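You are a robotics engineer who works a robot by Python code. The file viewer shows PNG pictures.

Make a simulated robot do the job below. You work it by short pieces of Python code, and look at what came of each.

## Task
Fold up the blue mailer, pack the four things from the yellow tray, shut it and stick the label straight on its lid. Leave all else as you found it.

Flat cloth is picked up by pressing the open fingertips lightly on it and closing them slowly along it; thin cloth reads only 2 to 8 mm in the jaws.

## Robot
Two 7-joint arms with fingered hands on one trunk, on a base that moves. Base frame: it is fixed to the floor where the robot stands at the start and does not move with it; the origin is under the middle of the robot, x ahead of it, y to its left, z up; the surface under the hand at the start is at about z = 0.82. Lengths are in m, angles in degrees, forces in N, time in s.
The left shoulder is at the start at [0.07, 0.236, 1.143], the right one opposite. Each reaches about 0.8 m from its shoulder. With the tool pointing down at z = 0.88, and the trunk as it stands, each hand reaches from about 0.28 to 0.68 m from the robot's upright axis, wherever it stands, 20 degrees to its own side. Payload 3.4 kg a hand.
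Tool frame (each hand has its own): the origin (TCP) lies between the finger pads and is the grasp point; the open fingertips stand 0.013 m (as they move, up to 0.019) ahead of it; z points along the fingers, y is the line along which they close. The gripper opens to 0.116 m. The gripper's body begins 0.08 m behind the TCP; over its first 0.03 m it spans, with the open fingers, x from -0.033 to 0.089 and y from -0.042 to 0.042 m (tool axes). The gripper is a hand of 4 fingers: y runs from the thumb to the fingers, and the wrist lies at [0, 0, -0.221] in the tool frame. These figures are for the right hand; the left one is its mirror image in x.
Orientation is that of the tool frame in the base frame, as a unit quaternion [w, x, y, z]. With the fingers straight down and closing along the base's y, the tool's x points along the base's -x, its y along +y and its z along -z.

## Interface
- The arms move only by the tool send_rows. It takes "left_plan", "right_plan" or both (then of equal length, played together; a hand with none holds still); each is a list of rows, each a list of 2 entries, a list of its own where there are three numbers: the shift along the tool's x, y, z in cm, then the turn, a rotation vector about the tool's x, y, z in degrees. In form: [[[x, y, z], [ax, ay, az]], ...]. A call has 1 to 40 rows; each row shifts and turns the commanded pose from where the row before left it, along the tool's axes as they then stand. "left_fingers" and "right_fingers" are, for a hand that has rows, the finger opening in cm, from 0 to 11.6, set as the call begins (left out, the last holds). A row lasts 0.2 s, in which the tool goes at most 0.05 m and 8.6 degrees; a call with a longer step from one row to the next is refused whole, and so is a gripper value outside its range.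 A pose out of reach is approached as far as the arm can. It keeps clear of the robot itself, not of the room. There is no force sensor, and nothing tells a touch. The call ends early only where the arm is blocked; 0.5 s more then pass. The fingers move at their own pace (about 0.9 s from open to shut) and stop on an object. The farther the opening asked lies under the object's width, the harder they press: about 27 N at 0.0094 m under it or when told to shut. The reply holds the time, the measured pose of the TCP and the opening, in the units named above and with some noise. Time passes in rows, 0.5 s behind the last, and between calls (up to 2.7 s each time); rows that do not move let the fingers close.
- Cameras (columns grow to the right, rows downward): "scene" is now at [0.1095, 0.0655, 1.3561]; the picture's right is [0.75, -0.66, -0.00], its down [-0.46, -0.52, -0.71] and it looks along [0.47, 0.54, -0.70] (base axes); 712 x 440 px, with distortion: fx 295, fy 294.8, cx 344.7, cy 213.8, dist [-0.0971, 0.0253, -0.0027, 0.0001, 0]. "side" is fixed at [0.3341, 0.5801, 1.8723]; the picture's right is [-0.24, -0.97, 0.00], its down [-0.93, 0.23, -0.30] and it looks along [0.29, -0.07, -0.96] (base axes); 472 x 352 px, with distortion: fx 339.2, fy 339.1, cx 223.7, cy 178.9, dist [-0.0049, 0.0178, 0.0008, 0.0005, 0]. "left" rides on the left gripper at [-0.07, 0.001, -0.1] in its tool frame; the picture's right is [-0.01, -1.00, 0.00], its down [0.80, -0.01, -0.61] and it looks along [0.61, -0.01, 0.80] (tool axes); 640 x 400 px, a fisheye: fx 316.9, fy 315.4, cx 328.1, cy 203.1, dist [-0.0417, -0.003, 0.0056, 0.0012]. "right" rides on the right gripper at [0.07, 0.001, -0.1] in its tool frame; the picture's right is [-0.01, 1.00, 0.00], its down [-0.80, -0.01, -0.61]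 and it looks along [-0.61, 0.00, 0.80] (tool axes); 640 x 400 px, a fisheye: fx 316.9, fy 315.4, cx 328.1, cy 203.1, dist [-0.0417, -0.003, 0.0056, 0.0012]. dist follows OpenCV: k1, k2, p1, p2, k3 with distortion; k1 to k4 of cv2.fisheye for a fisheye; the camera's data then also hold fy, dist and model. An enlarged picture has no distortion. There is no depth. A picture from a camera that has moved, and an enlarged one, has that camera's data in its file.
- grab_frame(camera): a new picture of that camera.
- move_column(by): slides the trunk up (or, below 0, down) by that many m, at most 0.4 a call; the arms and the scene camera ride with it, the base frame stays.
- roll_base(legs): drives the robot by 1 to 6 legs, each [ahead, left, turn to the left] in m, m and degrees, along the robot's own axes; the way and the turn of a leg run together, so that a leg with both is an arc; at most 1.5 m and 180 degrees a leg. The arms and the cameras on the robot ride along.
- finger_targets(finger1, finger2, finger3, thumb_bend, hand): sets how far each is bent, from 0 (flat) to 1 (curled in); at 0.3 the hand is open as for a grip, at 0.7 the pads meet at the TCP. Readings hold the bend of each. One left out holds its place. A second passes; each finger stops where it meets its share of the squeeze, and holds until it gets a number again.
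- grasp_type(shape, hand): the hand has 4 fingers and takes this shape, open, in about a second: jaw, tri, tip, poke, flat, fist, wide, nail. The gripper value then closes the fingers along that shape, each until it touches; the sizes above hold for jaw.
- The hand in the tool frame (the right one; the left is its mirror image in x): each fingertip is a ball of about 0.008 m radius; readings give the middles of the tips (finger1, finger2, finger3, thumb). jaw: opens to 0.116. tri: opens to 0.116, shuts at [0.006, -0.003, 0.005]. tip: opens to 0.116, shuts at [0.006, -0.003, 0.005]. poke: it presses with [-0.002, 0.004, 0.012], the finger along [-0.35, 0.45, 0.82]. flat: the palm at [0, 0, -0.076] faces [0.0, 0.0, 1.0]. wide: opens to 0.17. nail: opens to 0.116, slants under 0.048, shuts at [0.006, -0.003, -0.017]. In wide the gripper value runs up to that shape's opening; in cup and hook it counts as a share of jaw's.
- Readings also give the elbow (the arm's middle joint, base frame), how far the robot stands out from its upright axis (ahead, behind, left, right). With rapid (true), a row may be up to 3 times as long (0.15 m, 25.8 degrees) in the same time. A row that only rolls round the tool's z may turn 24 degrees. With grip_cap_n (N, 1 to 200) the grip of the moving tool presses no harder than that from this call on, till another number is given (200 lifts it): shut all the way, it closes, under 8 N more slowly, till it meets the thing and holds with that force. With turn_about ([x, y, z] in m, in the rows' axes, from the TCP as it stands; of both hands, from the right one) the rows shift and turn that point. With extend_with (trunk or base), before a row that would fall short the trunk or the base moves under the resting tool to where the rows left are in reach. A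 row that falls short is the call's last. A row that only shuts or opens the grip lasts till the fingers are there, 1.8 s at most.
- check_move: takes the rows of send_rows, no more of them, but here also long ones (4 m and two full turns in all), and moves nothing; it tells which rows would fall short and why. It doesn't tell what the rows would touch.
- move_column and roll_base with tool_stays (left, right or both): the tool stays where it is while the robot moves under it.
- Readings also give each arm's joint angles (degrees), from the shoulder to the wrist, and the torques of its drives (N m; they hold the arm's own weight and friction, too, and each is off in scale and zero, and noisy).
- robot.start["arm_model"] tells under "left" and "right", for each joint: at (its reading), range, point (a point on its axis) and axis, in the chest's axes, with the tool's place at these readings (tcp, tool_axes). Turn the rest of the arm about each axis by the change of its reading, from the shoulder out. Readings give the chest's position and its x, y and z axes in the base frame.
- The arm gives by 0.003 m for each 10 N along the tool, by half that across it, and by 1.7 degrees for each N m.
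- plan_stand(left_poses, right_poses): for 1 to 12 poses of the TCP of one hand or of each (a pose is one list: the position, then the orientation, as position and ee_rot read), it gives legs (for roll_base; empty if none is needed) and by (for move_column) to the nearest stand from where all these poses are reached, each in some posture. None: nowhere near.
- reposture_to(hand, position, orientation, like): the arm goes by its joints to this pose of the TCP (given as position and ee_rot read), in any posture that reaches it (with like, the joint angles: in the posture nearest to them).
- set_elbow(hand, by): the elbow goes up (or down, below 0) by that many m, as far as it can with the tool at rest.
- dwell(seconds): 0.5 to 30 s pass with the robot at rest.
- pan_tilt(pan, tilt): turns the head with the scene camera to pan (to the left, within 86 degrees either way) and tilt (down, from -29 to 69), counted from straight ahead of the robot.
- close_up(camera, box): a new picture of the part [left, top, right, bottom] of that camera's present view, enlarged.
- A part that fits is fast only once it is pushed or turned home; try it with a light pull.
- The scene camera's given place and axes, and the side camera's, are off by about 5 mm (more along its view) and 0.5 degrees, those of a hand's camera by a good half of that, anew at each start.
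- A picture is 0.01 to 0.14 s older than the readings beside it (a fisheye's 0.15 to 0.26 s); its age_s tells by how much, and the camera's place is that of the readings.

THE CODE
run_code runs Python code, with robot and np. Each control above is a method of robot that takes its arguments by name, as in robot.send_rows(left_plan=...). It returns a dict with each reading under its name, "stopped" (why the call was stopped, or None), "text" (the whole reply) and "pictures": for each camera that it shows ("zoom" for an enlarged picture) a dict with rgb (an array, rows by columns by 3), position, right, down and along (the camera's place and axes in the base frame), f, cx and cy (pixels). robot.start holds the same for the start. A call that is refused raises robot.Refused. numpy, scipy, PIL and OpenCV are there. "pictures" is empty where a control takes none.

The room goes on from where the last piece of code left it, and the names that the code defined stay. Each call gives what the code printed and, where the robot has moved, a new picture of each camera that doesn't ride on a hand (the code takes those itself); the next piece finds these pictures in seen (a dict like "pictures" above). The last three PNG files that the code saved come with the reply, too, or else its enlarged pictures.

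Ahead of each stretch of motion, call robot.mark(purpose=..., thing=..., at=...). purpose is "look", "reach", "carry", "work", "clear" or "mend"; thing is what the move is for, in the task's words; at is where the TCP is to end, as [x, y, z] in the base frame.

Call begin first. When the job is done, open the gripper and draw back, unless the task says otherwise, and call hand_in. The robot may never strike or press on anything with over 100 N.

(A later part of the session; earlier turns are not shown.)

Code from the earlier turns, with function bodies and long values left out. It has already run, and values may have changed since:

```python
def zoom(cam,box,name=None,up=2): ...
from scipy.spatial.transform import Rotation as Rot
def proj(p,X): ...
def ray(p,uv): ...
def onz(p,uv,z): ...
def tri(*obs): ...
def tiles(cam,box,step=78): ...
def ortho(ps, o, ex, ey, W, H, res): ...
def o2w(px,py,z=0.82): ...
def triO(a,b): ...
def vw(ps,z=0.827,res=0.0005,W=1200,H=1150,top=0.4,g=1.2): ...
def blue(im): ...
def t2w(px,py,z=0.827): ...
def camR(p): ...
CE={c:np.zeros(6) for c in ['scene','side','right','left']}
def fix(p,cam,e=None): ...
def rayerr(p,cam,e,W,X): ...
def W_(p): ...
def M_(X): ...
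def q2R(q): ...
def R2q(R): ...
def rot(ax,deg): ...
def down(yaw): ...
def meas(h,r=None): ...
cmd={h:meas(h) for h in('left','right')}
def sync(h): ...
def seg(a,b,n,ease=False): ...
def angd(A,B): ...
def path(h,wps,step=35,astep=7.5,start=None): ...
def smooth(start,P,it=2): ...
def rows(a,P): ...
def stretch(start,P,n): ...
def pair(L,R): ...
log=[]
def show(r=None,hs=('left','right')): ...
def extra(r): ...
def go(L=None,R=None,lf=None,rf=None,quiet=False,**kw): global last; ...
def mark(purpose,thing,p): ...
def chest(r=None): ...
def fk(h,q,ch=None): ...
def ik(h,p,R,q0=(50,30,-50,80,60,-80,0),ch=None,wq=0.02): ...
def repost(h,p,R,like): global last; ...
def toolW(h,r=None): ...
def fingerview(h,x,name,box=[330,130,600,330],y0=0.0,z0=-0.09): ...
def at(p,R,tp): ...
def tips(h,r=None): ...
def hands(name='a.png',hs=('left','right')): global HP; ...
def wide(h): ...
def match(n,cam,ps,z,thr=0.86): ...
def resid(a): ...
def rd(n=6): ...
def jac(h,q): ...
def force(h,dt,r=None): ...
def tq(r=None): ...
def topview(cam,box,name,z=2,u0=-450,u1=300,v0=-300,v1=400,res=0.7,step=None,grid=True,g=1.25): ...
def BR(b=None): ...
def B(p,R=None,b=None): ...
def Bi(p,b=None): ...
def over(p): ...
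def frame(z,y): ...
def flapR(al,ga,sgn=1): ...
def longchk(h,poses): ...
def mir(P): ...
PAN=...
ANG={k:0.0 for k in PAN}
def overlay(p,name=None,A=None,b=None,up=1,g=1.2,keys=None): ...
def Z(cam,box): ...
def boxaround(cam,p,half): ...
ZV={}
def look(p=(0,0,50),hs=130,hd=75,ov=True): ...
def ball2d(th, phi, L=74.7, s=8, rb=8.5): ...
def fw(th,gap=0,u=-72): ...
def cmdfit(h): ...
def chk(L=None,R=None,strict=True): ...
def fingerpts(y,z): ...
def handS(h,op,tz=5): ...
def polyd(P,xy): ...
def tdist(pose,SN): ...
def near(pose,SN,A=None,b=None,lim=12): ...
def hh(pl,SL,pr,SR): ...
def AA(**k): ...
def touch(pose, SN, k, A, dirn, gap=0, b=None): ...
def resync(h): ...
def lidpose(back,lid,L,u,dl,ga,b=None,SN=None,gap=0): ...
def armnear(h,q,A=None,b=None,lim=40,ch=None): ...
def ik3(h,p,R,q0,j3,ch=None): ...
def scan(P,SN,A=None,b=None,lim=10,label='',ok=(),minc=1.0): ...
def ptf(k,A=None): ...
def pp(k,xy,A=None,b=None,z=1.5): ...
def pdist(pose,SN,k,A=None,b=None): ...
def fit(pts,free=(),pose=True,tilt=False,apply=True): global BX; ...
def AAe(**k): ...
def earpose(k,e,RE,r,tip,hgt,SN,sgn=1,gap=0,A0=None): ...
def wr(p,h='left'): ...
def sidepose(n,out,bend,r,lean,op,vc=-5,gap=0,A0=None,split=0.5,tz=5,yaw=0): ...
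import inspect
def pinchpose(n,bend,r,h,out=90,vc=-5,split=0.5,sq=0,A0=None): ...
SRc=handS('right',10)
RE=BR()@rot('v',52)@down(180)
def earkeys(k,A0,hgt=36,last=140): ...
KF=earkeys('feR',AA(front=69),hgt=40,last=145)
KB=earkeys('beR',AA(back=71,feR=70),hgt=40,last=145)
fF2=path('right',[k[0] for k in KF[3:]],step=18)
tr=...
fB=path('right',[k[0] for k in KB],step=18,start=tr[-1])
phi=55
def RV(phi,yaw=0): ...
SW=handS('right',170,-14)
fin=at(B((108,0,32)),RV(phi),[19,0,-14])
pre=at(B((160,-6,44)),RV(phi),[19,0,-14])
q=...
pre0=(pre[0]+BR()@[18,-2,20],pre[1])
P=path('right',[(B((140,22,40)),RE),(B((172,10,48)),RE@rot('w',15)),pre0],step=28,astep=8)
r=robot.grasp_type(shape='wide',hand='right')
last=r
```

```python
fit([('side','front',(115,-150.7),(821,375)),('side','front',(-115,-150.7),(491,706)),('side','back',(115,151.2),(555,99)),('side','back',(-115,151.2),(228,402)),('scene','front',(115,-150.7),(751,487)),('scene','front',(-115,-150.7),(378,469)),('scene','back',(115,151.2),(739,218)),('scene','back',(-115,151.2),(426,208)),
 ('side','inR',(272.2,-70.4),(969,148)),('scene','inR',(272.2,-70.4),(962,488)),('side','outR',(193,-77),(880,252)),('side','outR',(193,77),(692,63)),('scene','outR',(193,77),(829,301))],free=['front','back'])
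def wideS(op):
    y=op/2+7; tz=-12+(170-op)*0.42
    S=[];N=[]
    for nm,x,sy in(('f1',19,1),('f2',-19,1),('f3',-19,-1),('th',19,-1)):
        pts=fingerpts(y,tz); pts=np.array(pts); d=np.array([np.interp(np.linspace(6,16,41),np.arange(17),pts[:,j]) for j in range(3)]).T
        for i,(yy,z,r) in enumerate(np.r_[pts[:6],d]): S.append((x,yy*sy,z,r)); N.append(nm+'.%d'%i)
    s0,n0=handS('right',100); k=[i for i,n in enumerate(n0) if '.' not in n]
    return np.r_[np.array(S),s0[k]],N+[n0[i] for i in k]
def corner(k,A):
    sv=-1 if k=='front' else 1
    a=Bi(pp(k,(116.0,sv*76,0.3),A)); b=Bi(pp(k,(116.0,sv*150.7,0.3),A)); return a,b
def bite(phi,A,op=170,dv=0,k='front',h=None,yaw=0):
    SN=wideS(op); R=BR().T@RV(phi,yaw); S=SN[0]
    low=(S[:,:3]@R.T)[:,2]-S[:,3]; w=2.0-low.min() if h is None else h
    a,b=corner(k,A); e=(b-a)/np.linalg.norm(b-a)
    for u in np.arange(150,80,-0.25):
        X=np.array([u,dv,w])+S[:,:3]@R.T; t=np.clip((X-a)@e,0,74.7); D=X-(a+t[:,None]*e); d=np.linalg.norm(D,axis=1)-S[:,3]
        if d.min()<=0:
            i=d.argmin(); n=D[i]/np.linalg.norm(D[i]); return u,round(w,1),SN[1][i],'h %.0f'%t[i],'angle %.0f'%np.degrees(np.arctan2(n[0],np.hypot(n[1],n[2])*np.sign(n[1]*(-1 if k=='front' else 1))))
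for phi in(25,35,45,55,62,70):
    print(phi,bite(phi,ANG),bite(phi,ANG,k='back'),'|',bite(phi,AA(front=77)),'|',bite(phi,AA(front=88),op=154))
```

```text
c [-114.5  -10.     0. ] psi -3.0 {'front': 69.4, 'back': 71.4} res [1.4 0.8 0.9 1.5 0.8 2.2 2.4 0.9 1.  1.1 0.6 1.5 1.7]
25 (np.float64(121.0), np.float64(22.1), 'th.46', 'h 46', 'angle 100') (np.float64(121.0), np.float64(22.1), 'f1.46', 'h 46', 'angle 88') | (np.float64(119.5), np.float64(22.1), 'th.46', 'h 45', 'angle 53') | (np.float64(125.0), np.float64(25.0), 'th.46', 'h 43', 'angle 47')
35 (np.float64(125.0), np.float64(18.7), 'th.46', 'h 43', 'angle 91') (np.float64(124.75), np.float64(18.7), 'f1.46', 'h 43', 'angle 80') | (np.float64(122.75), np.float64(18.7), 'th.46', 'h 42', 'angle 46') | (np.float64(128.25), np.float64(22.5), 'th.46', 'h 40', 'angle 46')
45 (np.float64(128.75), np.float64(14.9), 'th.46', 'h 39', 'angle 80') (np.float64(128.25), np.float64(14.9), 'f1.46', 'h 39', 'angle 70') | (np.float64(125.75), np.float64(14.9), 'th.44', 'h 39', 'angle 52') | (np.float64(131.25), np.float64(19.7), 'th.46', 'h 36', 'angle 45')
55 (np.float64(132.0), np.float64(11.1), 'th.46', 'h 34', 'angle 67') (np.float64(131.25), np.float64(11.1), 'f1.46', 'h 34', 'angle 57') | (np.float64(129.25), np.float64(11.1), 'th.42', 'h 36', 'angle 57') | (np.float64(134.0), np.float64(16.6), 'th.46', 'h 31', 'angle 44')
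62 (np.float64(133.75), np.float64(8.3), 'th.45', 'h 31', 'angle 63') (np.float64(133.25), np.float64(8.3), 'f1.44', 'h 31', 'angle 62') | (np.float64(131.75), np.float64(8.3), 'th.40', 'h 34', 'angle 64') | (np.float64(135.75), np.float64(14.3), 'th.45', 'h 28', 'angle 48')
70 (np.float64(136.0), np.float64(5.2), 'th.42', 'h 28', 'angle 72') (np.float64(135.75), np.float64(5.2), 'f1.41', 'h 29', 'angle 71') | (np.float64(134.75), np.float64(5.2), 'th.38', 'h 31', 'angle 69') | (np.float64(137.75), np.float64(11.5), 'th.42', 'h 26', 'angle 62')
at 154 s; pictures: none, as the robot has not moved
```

```python
phi=46; W0=15.5
for dv,yaw,f,b in((-9,-7,69.4,71.4),(-4,-7,76,71.4),(2,-7,84,71.4),(4,-7,86,71.4),(4,0,84,71.4),(3,0,84,73),(0,0,79,77),(0,0,82,82)):
    A=AA(front=f,back=b); print(dv,yaw,f,b,bite(phi,A,dv=dv,yaw=yaw,h=W0),bite(phi,A,dv=dv,yaw=yaw,k='back',h=W0))
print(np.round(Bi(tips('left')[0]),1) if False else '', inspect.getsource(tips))
pL,AL=sidepose('L',92,72,22,31,56,vc=-4)
print(np.round(Bi(pL[0]),1),np.round(Bi(meas('left')[0]),1),np.round(Bi(cmd['left'][0]),1),near(pL,handS('left',56),AL,lim=25))
```

```text
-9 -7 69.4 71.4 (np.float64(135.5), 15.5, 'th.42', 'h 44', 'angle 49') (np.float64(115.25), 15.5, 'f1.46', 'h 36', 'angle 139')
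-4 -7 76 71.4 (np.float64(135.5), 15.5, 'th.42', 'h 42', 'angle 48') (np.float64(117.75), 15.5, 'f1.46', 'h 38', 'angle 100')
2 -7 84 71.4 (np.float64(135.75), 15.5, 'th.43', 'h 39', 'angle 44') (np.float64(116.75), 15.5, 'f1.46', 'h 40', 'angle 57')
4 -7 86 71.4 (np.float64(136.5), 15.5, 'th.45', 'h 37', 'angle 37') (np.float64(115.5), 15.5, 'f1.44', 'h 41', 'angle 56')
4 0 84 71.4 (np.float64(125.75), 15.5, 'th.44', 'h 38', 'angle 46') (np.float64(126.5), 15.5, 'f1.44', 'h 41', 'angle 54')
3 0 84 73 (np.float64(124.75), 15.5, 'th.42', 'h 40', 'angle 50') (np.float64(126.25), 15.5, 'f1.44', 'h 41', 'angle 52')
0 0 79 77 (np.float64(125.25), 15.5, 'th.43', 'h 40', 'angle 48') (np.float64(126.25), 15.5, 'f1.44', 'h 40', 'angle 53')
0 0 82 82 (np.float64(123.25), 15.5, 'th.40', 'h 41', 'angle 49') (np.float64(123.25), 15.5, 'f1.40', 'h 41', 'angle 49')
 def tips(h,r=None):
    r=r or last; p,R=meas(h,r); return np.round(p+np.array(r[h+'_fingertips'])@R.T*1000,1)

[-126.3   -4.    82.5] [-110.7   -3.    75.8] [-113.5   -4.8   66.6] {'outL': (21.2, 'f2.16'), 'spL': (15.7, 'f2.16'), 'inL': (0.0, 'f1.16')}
at 154 s; pictures: none, as the robot has not moved
```

```python
def vp(u,dv,yaw,w=W0): return (B((u,dv,w)),RV(phi,yaw))
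Lt=(pL[0]+np.array([1.5,0.5,-3.0]),pL[1])
Rp=path('right',[vp(150,-10,-7,22),vp(135.5,-9,-7)],step=14,astep=4)
Lp=path('left',[(cmd['left'][0]+BR()@[-2,0,9],cmd['left'][1]),Lt],step=4)
Rq=path('right',[vp(135.5,3,-7)],step=3,start=Rp[-1])
scan(Rp[:-1],wideS(170),ANG,label='in',minc=0.5)
print(len(Rp),len(Lp))
mark('work','front and back walls of the mailer',Rq[-1][0])
go(Lp,Rp); T0=tq()
go(None,Rq); print(force('right',tq()['right']-T0['right']))
look((0,0,50),hs=170,hd=95)
```

```text
in {'outR': (3.4, 'f2.46', 3), 'table': (6.2, 'f2.46', 3), 'front': (5.4, 'th.46', 3), 'feR': (4.9, 'th.46', 3)}
5 6
  >> left joints allow a turn about the tool's z of: [120.0, -230.0]
  >> right joints allow a turn about the tool's z of: [150.0, -200.0]
left at [-238.9   -8.    80.3] err [ 0.5 -1.1  0.8] ang 0.3 open 55.7 q [34.3, 50.1, -49.7, 105.4, 81.8, -72.1, -53.8] tq [7.77, 3.16, 5.22, 2.52, -0.15, 0.2, -0.07]
right at [ 19.3 -25.8  17. ] err [-1.   0.2  1.5] ang 0.2 open 166.7 q [43.5, 60.5, -79.9, 102.4, 102.9, -34.8, 26.7] tq [8.26, 3.54, 5.13, 1.65, 0.5, 0.56, 0.12]
  >> right joints allow a turn about the tool's z of: [150.0, -200.0]
left at [-239.1   -7.4   80.2] err [ 0.3 -0.5  0.7] ang 0.1 open 55.7 q [34.2, 50.2, -49.6, 105.5, 81.6, -71.9, -53.7] tq [7.08, 1.71, 4.33, 2.68, 0.15, -0.19, -0.17]
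right at [ 20.7 -14.7  16.4] err [-0.2 -0.6  0.9] ang 0.5 open 166.8 q [43.9, 58.7, -79.0, 99.6, 104.4, -36.6, 24.9] tq [8.48, 1.79, 5.71, 1.46, 0.69, 0.95, 0.13]
[ 2.8 -1.9  1.1]
at 159 s; pictures: scene, side, a.png, b.png
```

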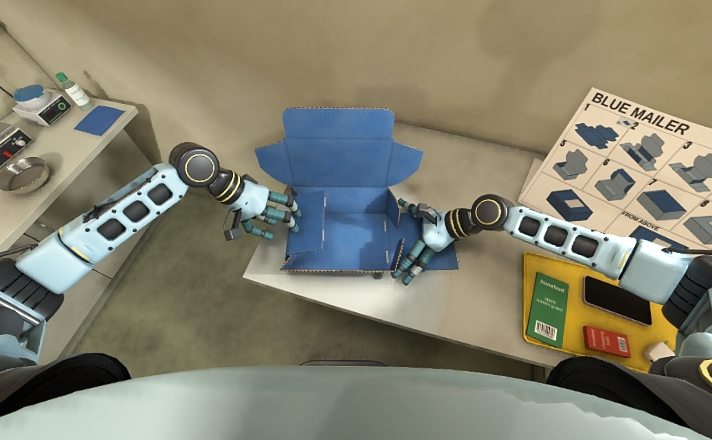

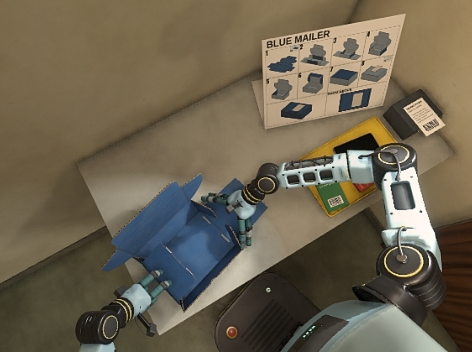

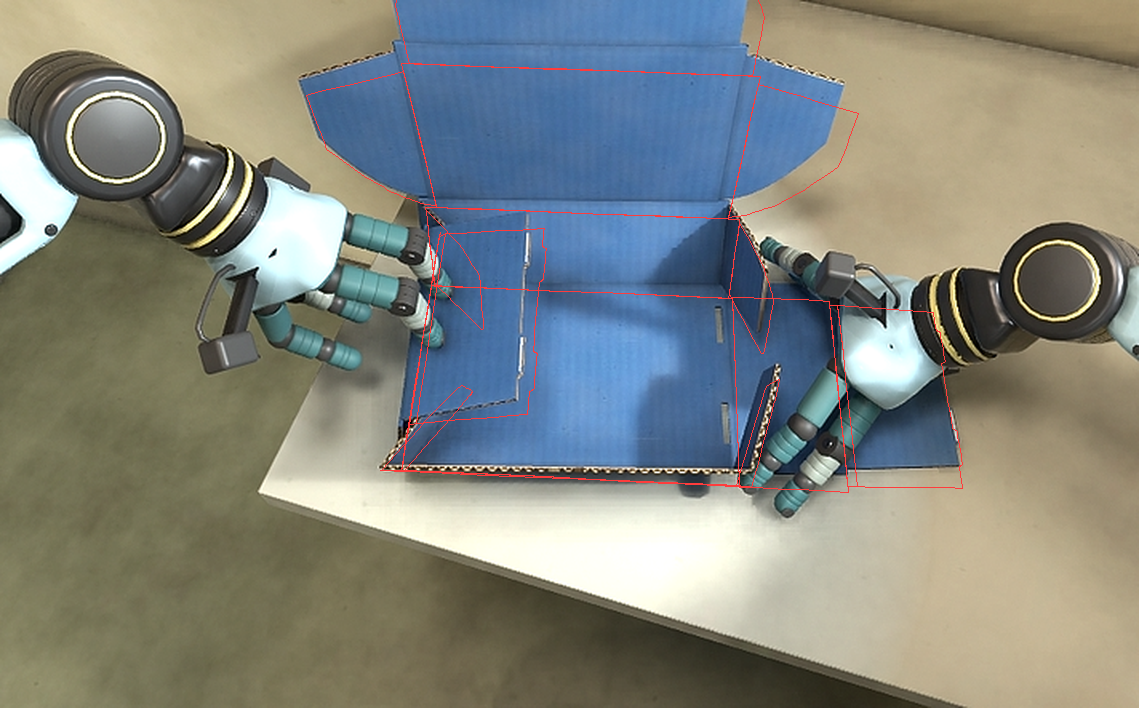

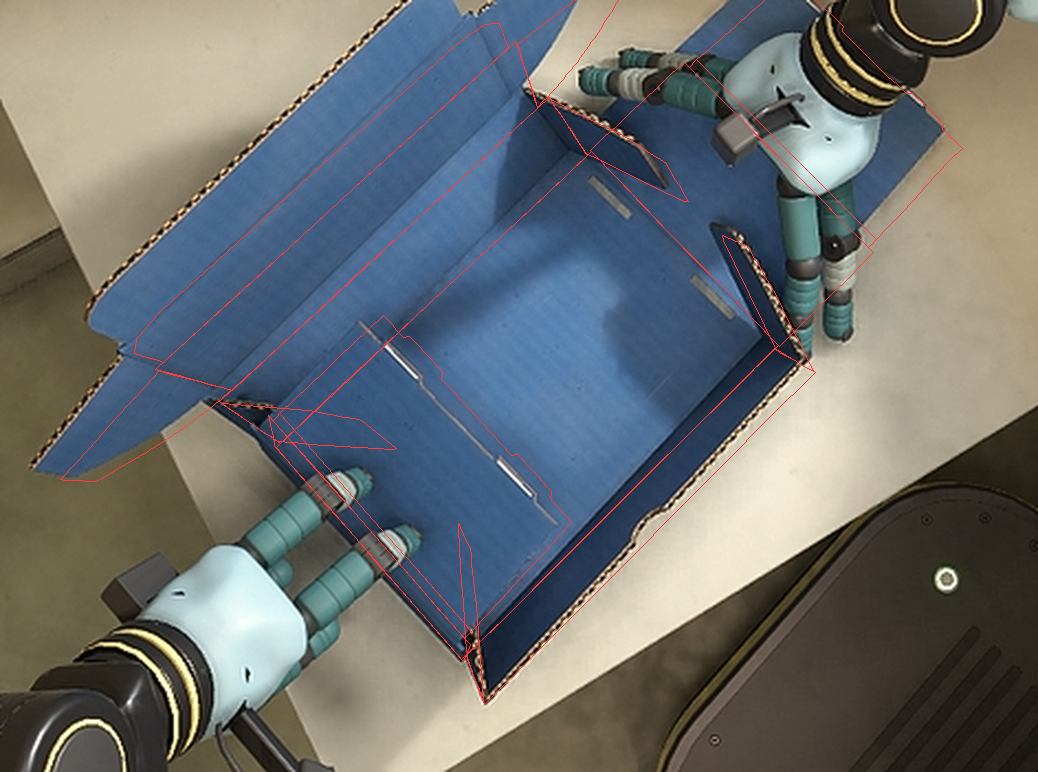

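```python
ANG.update(outL=94,spL=35,inL=35)
fit([('side','front',(115,-150.7),(806,360)),('side','front',(-115,-150.7),(486,703)),('side','back',(115,151.2),(526,89)),('side','back',(-115,151.2),(207,400)),('scene','front',(115,-150.7),(753,470)),('scene','front',(-115,-150.7),(381,467)),('scene','back',(115,151.2),(730,203)),('scene','back',(-115,151.2),(421,202)),
 ('side','inR',(272.2,-70.4),(947,131)),('scene','inR',(272.2,-70.4),(960,467)),('side','base',(111.5,56),(593,178)),('side','base',(111.5,25),(629,216)),('side','base',(111.5,-25),(695,278)),('side','base',(111.5,-56),(732,317)),('scene','base',(111.5,56),(718,307)),('scene','base',(111.5,-56),(726,443)),
 ('side','inL',(-272.2,70.4),(360,323)),('side','inL',(-272.2,-70.4),(557,523)),('scene','inL',(-272.2,70.4),(528,211)),('scene','inL',(-272.2,-70.4),(518,400)),('side','outL',(-193,77),(256,425)),('side','flL',(-172,270),(31,467)),('scene','flL',(-172,270),(300,77)),('scene','flR',(172,270),(844,84))],free=['front','back','outL','inL','lid'])
ANG.update(feL=110,beL=115)
overlay(ZV['scene'],'a.png',up=1.6); overlay(ZV['side'],'b.png',up=2.2); hands('c.png')
print(last['right_fingertips'],last['right_bend'])
```

```text
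c [-116.6   -5.     0. ] psi -1.0 {'front': 69.4, 'back': 67.5, 'outL': 101.5, 'inL': 22.0, 'lid': 18.8} res [1.3 1.1 1.1 1.4 2.  1.5 1.9 1.2 1.8 1.3 1.3 0.3 1.2 0.7 1.9 2.5 1.1 0.8
 1.3 0.3 1.2 0.7 2.2 0.1]
[[0.0179, 0.093, -0.0127], [-0.0192, 0.094, -0.013], [-0.0187, -0.0944, -0.0148], [0.0174, -0.0919, -0.0115]] [0.0, 0.0, 0.0, 0.1]
at 159 s; pictures: a.png, b.png, c.png
```

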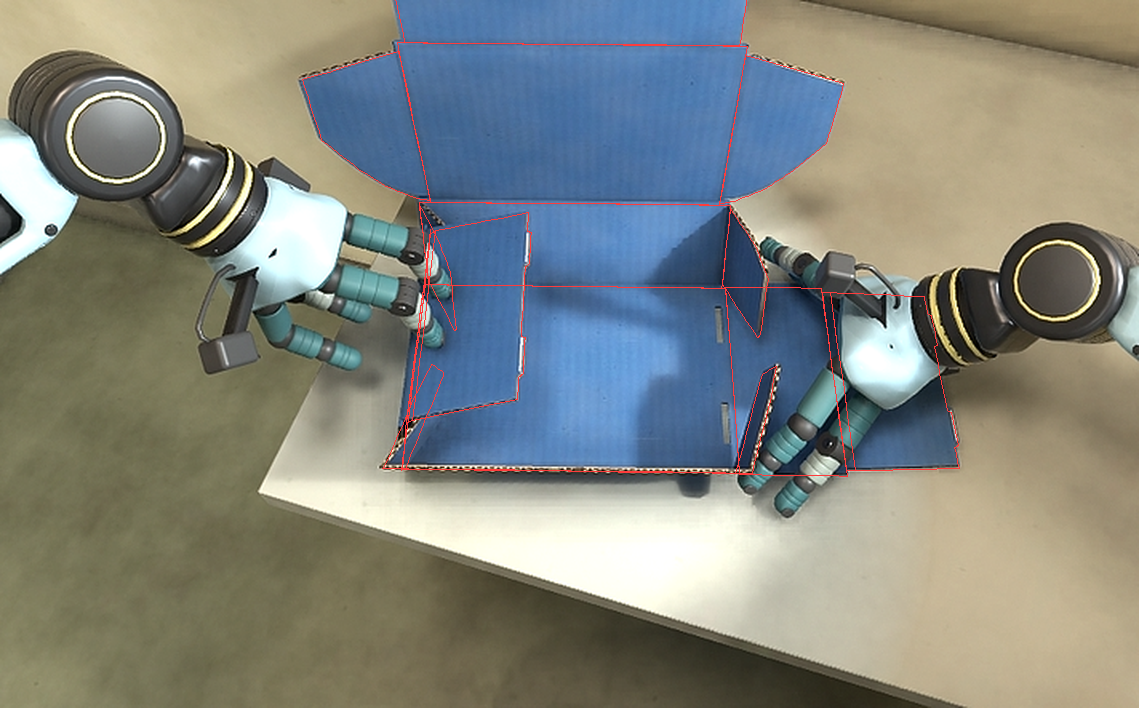

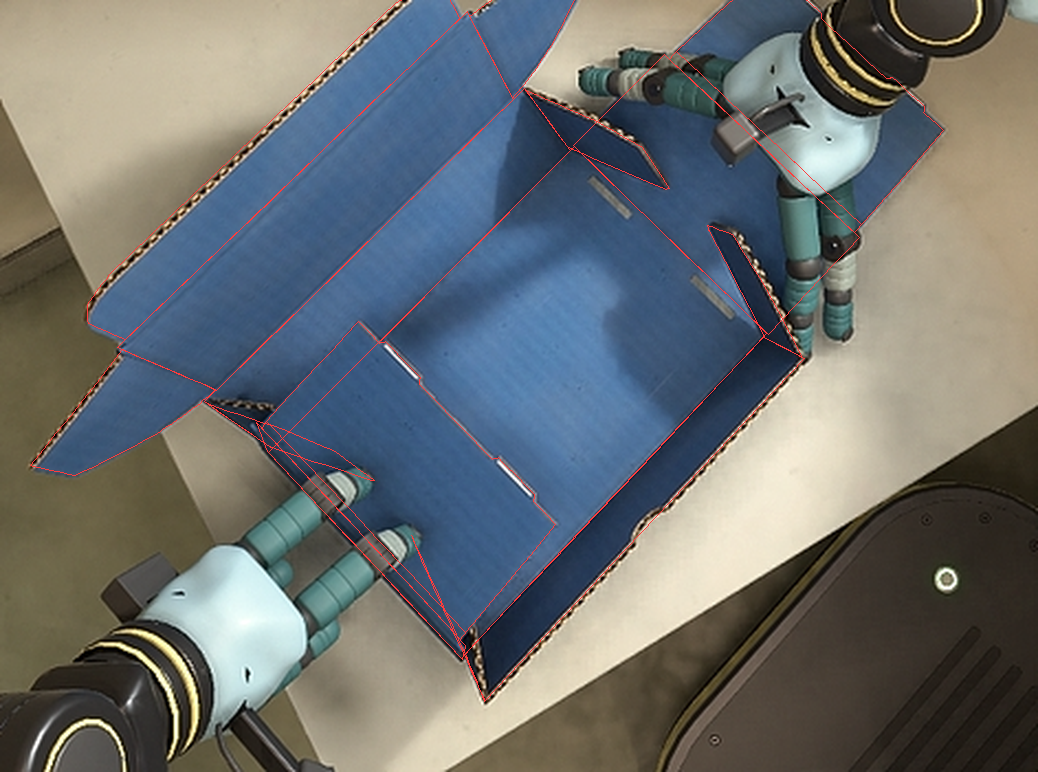

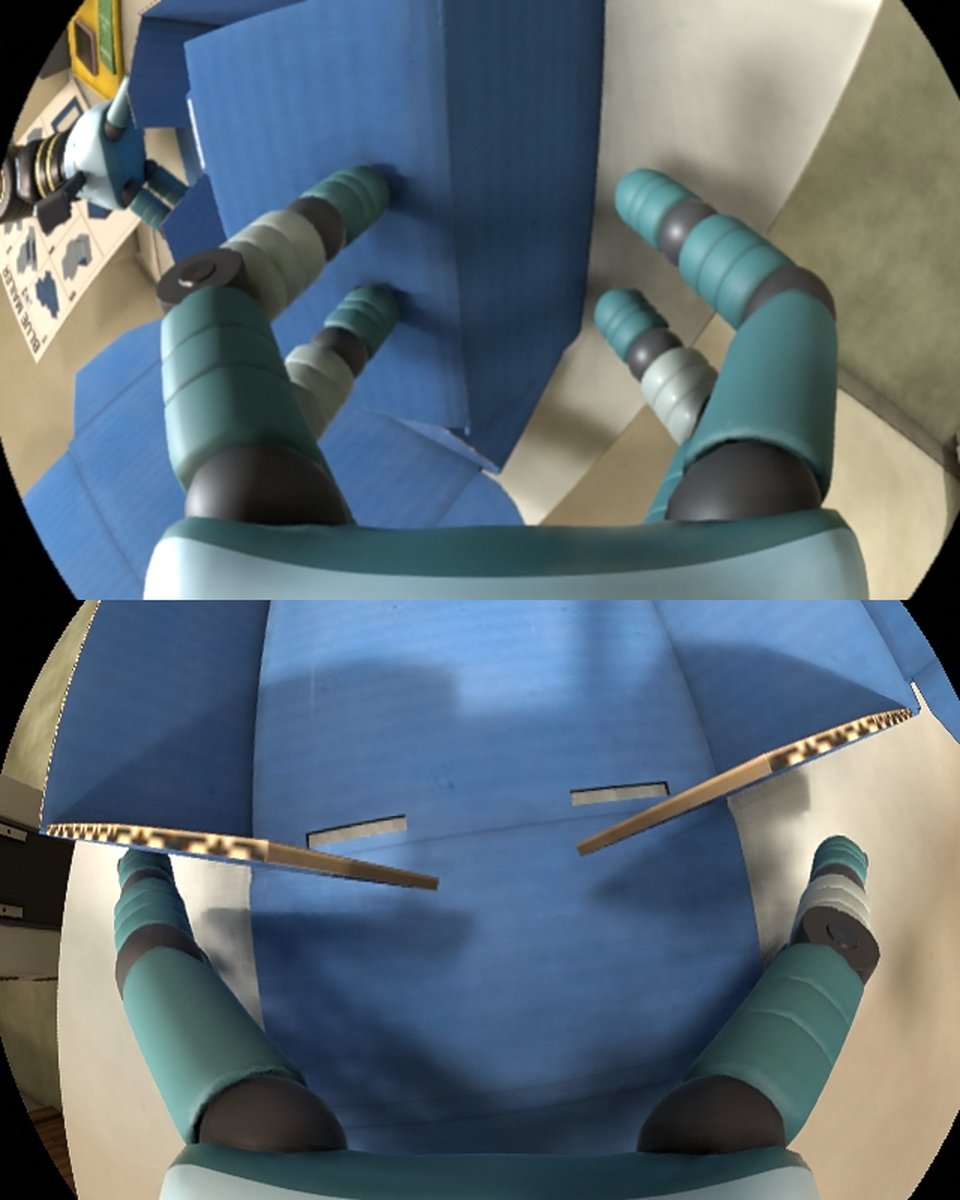

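```python
def earxy(k,pB,A):
    R,t=ptf(k,A); x=(np.array(pB)-t)@R; return np.round([abs(x[0])-115,abs(x[1])-76,x[2]],1), round(float(polyd(PAN[k][3],x[None,:2])[0]),1)
A90=AA(feR=90,beR=90)
for lean in(10,16,22):
    R=BR()@rot('v',lean)@down(180); S4=handS('right',4); Rb=BR().T@R
    for hg in(40,43):
        p=at(B((115,0,hg)),R,[0,0,5]); pb=Bi(p[0])
        print(lean,hg,[earxy('feR' if x>0 else 'beR',pb+Rb@[x,y,5],A90)[0][:2].tolist() for x in(19,-19) for y in(10,-10)])
    low=3+8+10*np.sin(np.radians(lean))+0.5
    p=at(B((115,0,low)),R,[0,0,5]); print('  low',round(low,1),'turn',np.degrees(np.arctan2(41.5,57)-np.arctan2(low-1.5,57)).round(1),near(p,S4,AA(feR=90,beR=90,front=89,back=89),lim=8))
fit([('side','feR',(186.6,-83),(711,227)),('side','feR',(186.6,-133),(737,232)),('side','beR',(186.6,83),(667,188)),('side','beR',(186.6,133.5),(655,160)),('scene','feR',(186.6,-133),(779,366)),('scene','beR',(186.6,83),(759,336))],free=['feR','beR'],pose=False)
```

```text
10 40 [[67.5, 17.7], [66.3, 14.4], [68.1, 15.4], [66.7, 12.1]]
10 43 [[68.6, 20.5], [67.3, 17.2], [69.2, 18.1], [67.9, 14.9]]
  low 13.2 turn 24.4 {'base': (2.9, 'f3.16'), 'lid': (3.2, 'wrist'), 'tuck': (1.3, 'wrist'), 'feR': (0.3, 'th.16'), 'beR': (0.3, 'f3.16'), 'flR': (-4.2, 'block'), 'outR': (0.5, 'f3.16'), 'table': (3.5, 'f3.16')}
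16 40 [[67.9, 18.6], [65.9, 13.4], [68.5, 16.3], [66.3, 11.2]]
16 43 [[68.9, 21.4], [67.0, 16.3], [69.6, 19.1], [67.5, 14.0]]
  low 14.3 turn 23.4 {'base': (2.8, 'th.16'), 'feR': (0.1, 'th.16'), 'beR': (0.1, 'f3.16'), 'flR': (-3.5, 'block'), 'outR': (0.5, 'f3.16'), 'table': (3.5, 'f3.16')}
22 40 [[68.2, 19.5], [65.6, 12.5], [68.8, 17.2], [66.0, 10.3]]
22 43 [[69.3, 22.3], [66.6, 15.3], [70.0, 20.0], [67.1, 13.1]]
  low 15.2 turn 22.5 {'base': (2.6, 'th.16'), 'feR': (-0.2, 'th.16'), 'beR': (-0.2, 'f2.16'), 'flR': (-2.4, 'block'), 'outR': (0.5, 'f3.16'), 'table': (3.5, 'f3.16')}
c [-116.6   -5.     0. ] psi -1.0 {'feR': 72.5, 'beR': 74.4} res [1.7 1.  1.4 9.5 0.7 0.5]
at 159 s; pictures: none, as the robot has not moved
```

```python
RG=BR()@rot('v',16)@down(180)
def gp(u,h,v=0.6): return at(B((u,v,h)),RG,[0,0,5])
c0=cmd['right']
P0=path('right',[(c0[0]+BR()@[14,-6,8],c0[1]),(c0[0]+BR()@[40,-4,36],c0[1]@rot('w',-10))],step=20)
mid=Rot.from_matrix([P0[-1][1],RG]).mean([.35,.65]).as_matrix()
P1=path('right',[(B((172,0,92)),mid),gp(140,106),gp(129,84),gp(127,43)],step=22,astep=8,start=P0[-1])
P1=smooth(P0[-1],P1,1)
scan(P0[1:],wideS(170),ANG,label='off')
scan(P1[:3],wideS(170),ANG,label='closing a');scan(P1[:4],handS('right',100,9),ANG,label='closing b')
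scan(P1[2:],handS('right',46,9),ANG,label='down')
chk(None,P0+P1+path('right',[gp(115,43),gp(115,15)],start=P1[-1]))
mark('reach','right ears of the mailer',P1[-1][0])
go(None,P0,quiet=True); go(None,P1,rf=46)
hands('c.png'); look((60,0,50),hs=120,hd=70)
print(Bi(tips('right')))
```

```text
off {}
closing a {}
closing b {'beR': (-2.8, 'f1.16', 2)}
Traceback (most recent call last):
  File "code85", line 9, in <module>
    scan(P1[:3],wideS(170),ANG,label='closing a');scan(P1[:4],handS('right',100,9),ANG,label='closing b')
                                                  ~~~~^^^^^^^^^^^^^^^^^^^^^^^^^^^^^^^^^^^^^^^^^^^^^^^^^^^
  File "code45", line 10, in scan
    if bad: raise RuntimeError('would touch %s'%bad)
            ^^^^^^^^^^^^^^^^^^^^^^^^^^^^^^^^^^^^^^^^
RuntimeError: would touch {'beR': (-2.8, 'f1.16', 2)}
at 159 s; pictures: none, as the robot has not moved
```

```python
P0=path('right',[(c0[0]+BR()@[14,-6,8],c0[1]),(c0[0]+BR()@[44,-6,44],c0[1]@rot('w',-10))],step=24)
mid=Rot.from_matrix([P0[-1][1],RG]).mean([.55,.45]).as_matrix()
P1=path('right',[(B((172,-4,98)),mid),gp(138,110),gp(129,84),gp(127,43)],step=22,astep=8,start=P0[-1])
P1=smooth(P0[-1],P1,1)
scan(P0[1:],wideS(170),ANG,label='off')
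scan(P1[:3],wideS(170),ANG,label='closing a');scan(P1[:5],handS('right',100,9),ANG,label='closing b')
scan(P1[1:],handS('right',46,9),ANG,label='down')
chk(None,P0+P1+path('right',[gp(115,43),gp(115,15)],start=P1[-1]))
mark('reach','right ears of the mailer',P1[-1][0])
go(None,P0,quiet=True); go(None,P1,rf=46)
hands('c.png'); look((60,0,50),hs=120,hd=70)
print([np.round(Bi(t),1) for t in tips('right')])
```

```text
off {}
closing a {}
closing b {'beR': (7.9, 'f1.16', 1)}
down {}
21 rows: every row is in reach
  >> right joints allow a turn about the tool's z of: [160.0, -180.0]
  >> right joints allow a turn about the tool's z of: [210.0, -140.0]
left at [-239.    -7.5   79.8] err [ 0.4 -0.5  0.3] ang 0.1 open 55.7 q [34.3, 50.3, -49.5, 105.9, 81.8, -72.1, -53.4] tq [7.72, 2.51, 4.48, 2.16, -0.13, -0.27, -0.05]
right at [11.9 -3.8 48.4] err [0.2 2.8 0.6] ang 0.3 open 45.7 q [60.3, 47.5, -83.3, 104.4, 75.8, -66.7, -34.1] tq [9.34, 1.18, 5.22, 1.37, 0.22, 0.26, 0.05]
[array([ 97.6, -15.4,  52.1]), array([97.6, 22.1, 52.4]), array([157.4,  22.5,  34.9]), array([156.1, -14.8,  34.1])]
at 164 s; pictures: scene, side, c.png, a.png, b.png
```

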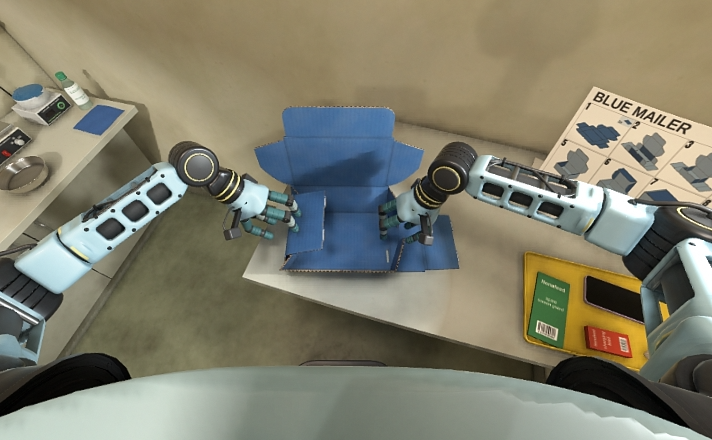

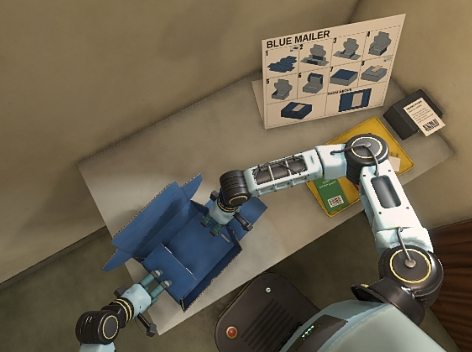

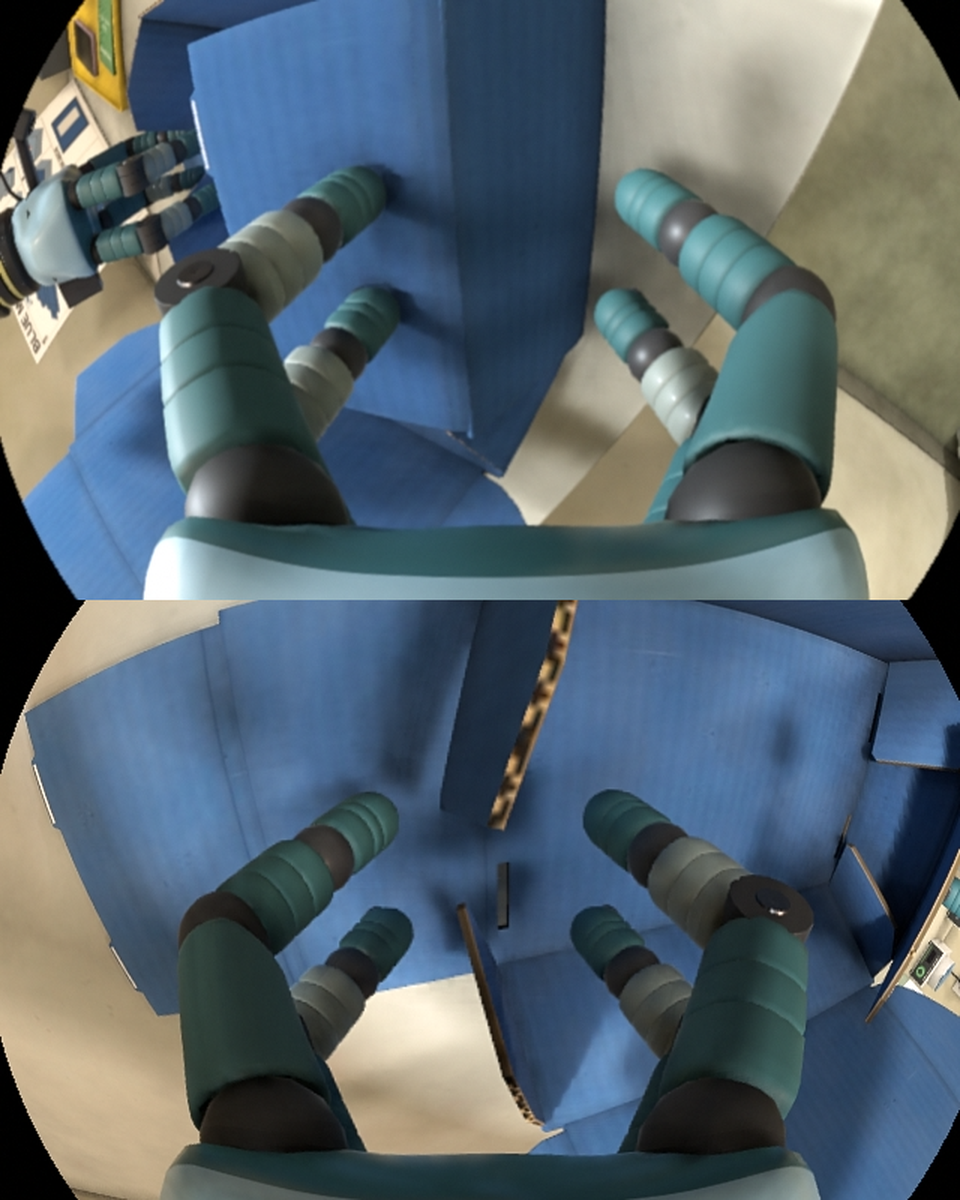

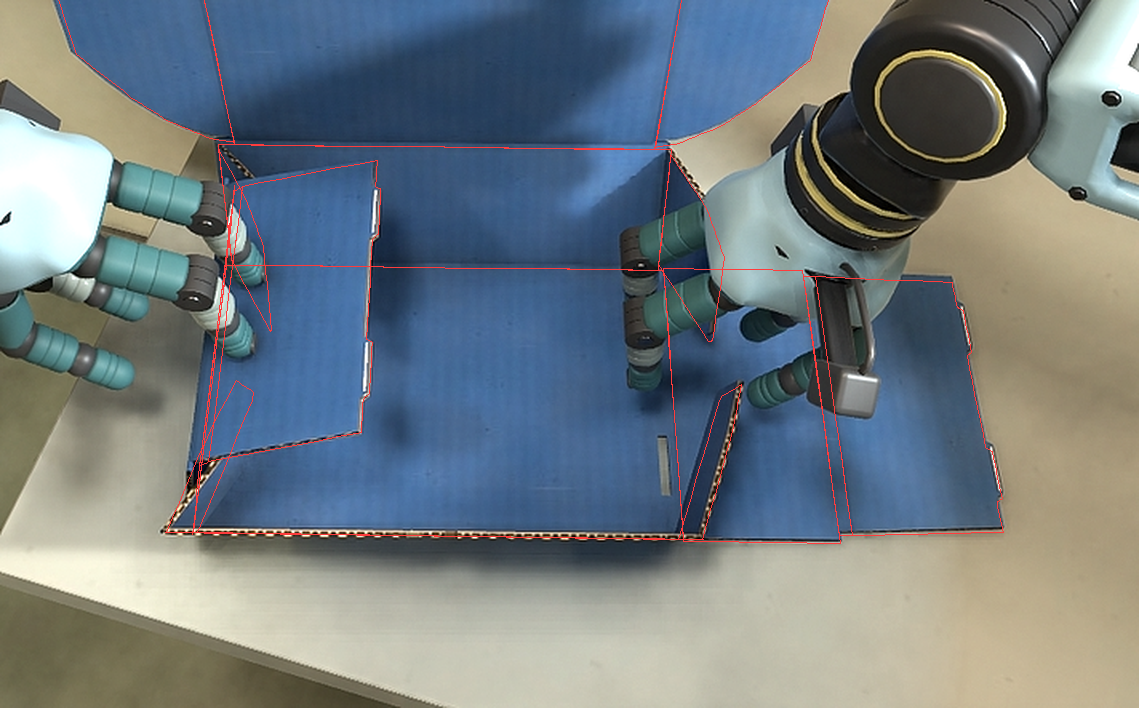

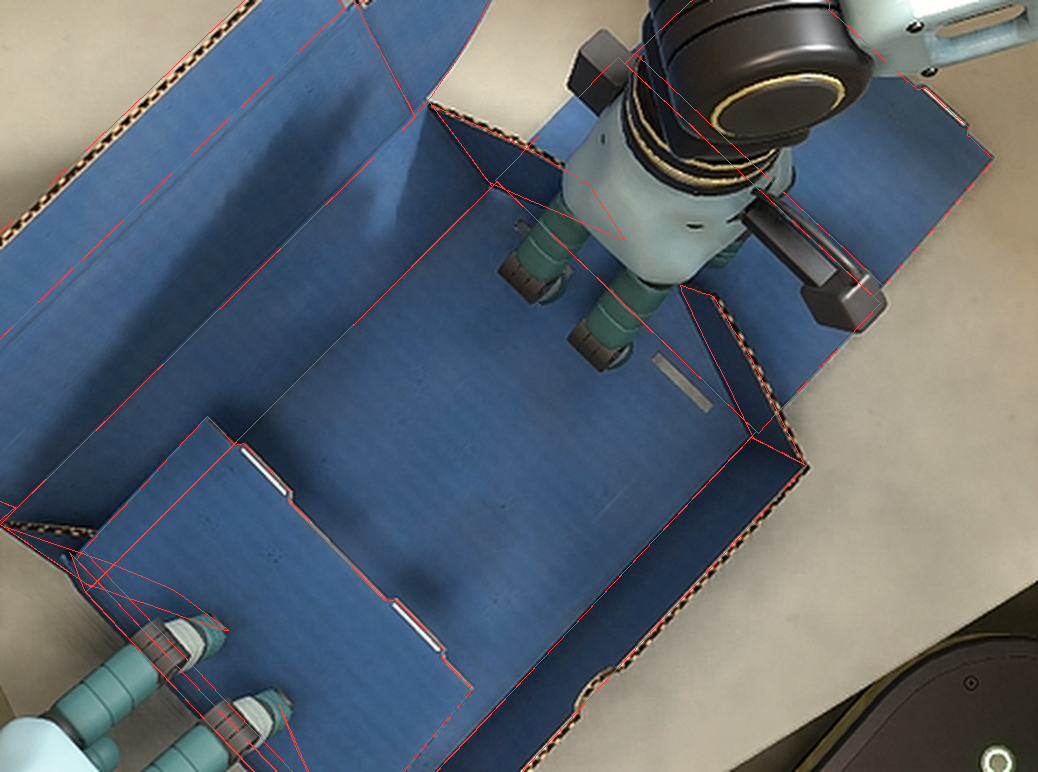

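```python
print(CE.keys())
ZV['right']=Z('right',(200,60,440,340))
overlay(ZV['right'],'a.png',up=1.6)
```

```text
dict_keys(['scene', 'side', 'right', 'left'])
at 164 s; pictures: a.png
```

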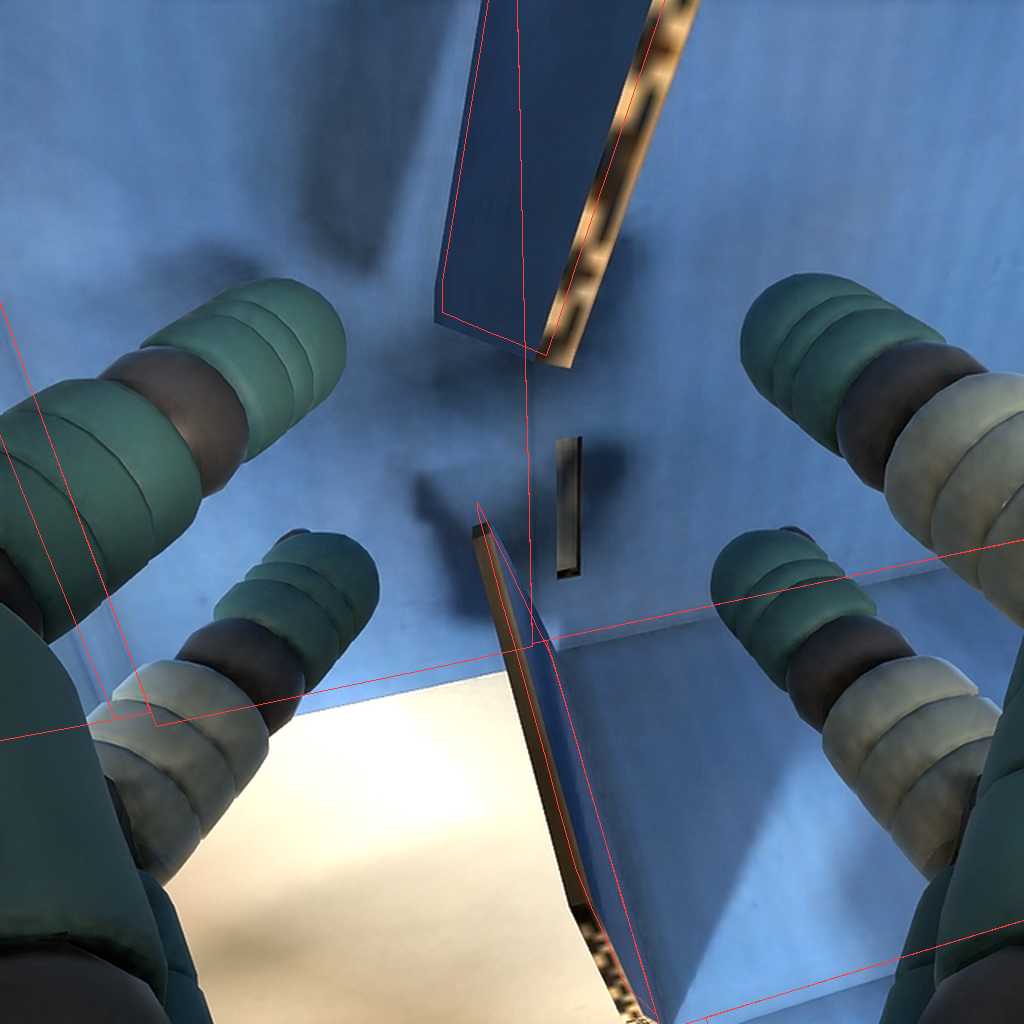

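```python
p=ZV['right']
for t in tips('right'): print(np.round(Bi(t),1),np.round(np.array(proj(p,W_(t)))*1.6))
print(CE['right'])
```

```text
[ 97.6 -15.4  52.1] [803. 334.]
[97.6 22.1 52.4] [765. 580.]
[157.4  22.5  34.9] [320. 584.]
[156.1 -14.8  34.1] [283. 339.]
[-0.0007 -0.001  -0.001  -0.0029  0.0041 -0.0006]
at 164 s; pictures: none, as the robot has not moved
```

```python
mark('work','right ears of the mailer',gp(115,15)[0])
go(None,path('right',[gp(115,42.5)],step=4)+[gp(115,42.5)],rf=0)
print([np.round(Bi(t),1) for t in tips('right')])
ANG.update(feR=90,beR=90)
look((0,0,50),hs=150,hd=85)
ZV['right']=Z('right',(200,60,440,340)); overlay(ZV['right'],'c.png',up=1.2)
```

```text
>> right joints allow a turn about the tool's z of: [210.0, -140.0]
left at [-239.7   -7.3   80.5] err [-0.3 -0.3  1. ] ang 0.2 open 55.9 q [34.3, 50.4, -49.5, 105.9, 81.9, -72.0, -53.5] tq [7.2, 3.29, 4.39, 2.31, -0.05, -0.17, -0.07]
right at [-0.6 -5.4 47.7] err [-0.4  1.   0.4] ang 0.2 open 3.3 q [60.3, 45.6, -83.5, 103.9, 74.9, -66.9, -32.6] tq [9.69, 0.79, 5.56, 1.36, 0.38, 0.32, 0.02]
[array([103.8, -17.2,  45.8]), array([104.3,  20.5,  46.4]), array([124.8,  20.7,  39.8]), array([124.3, -16.3,  40.1])]
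at 165 s; pictures: scene, side, a.png, b.png, c.png
```

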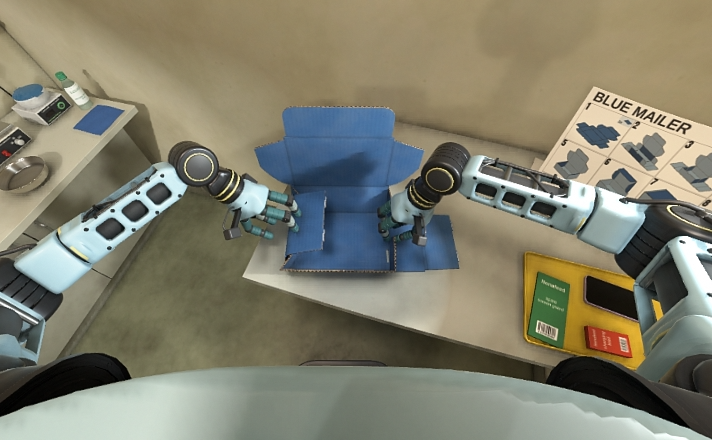

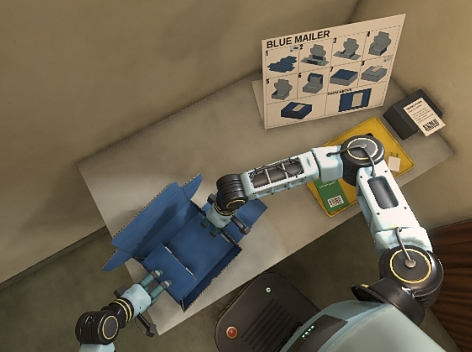

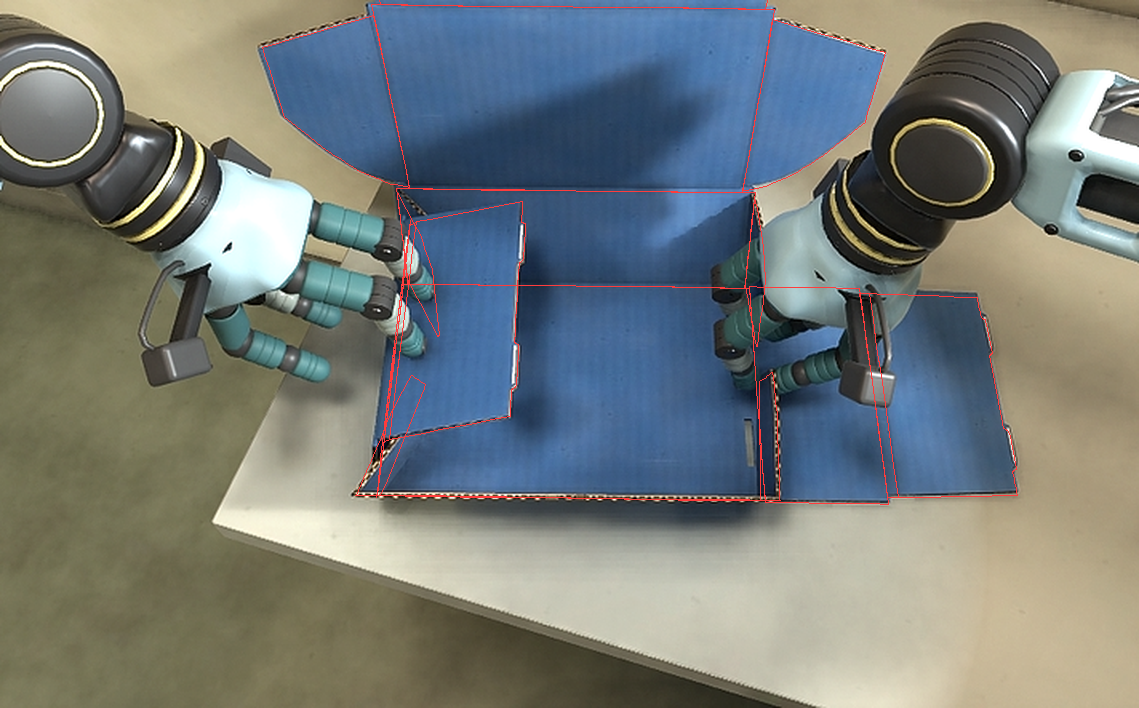

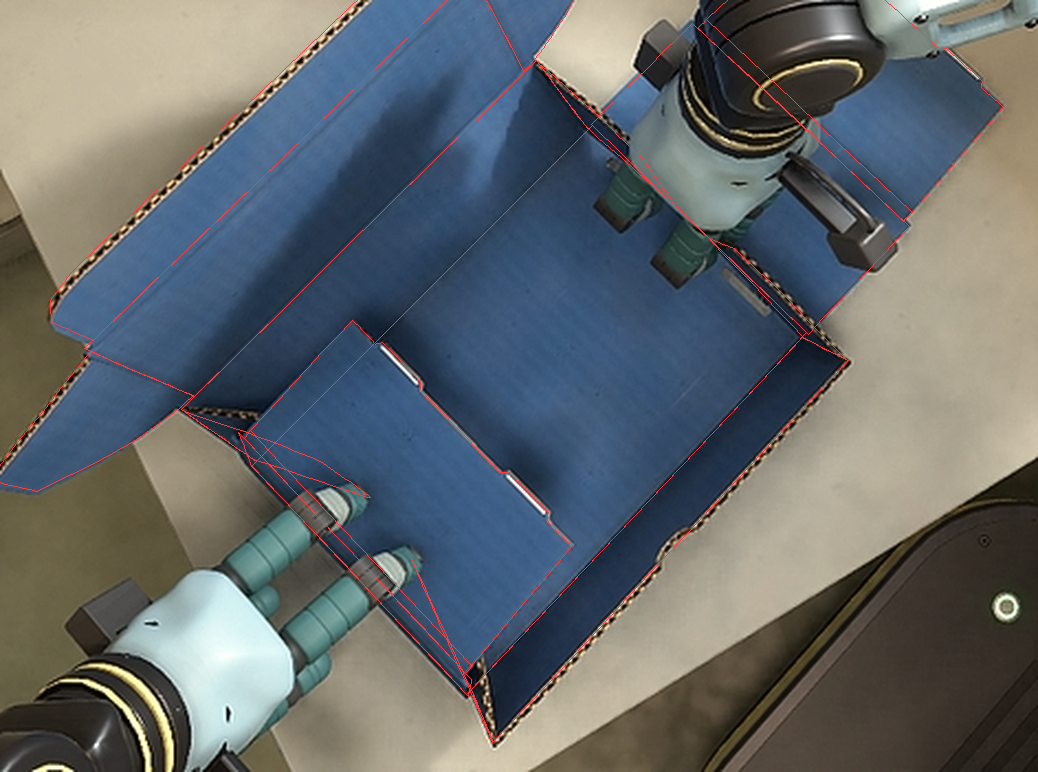

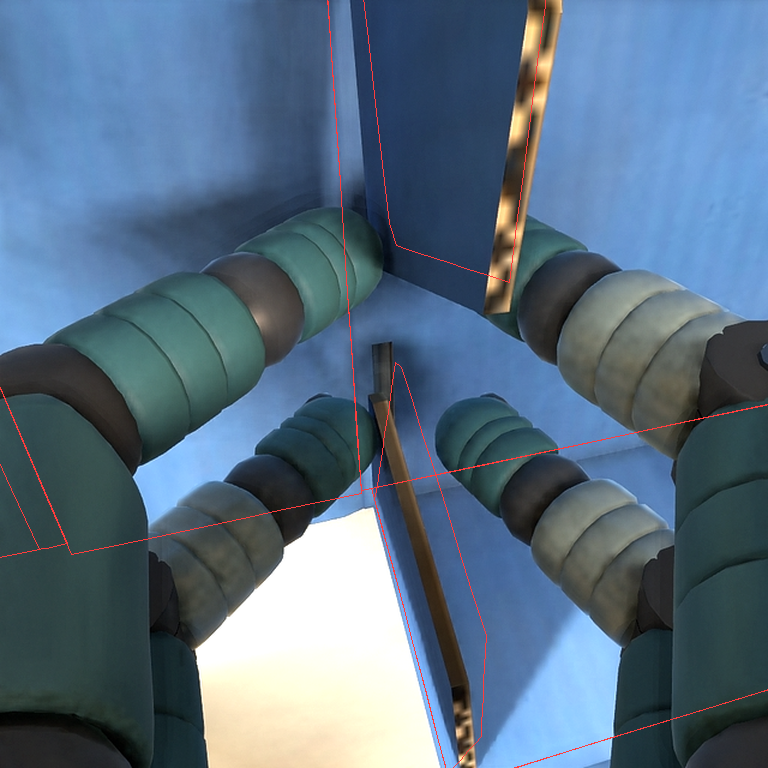

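```python
ZV['right']=Z('right',(200,60,440,340)); overlay(ZV['right'],'c.png',up=1.2)
r=robot.grab_frame(camera='right'); print(r['text'][:1500])
print([ (i,l) for i,x in enumerate(log) for l in x['text'].split('\n') if 'cap' in l.lower()][:6])
```

```text
taken
[]
at 165 s; pictures: c.png
```

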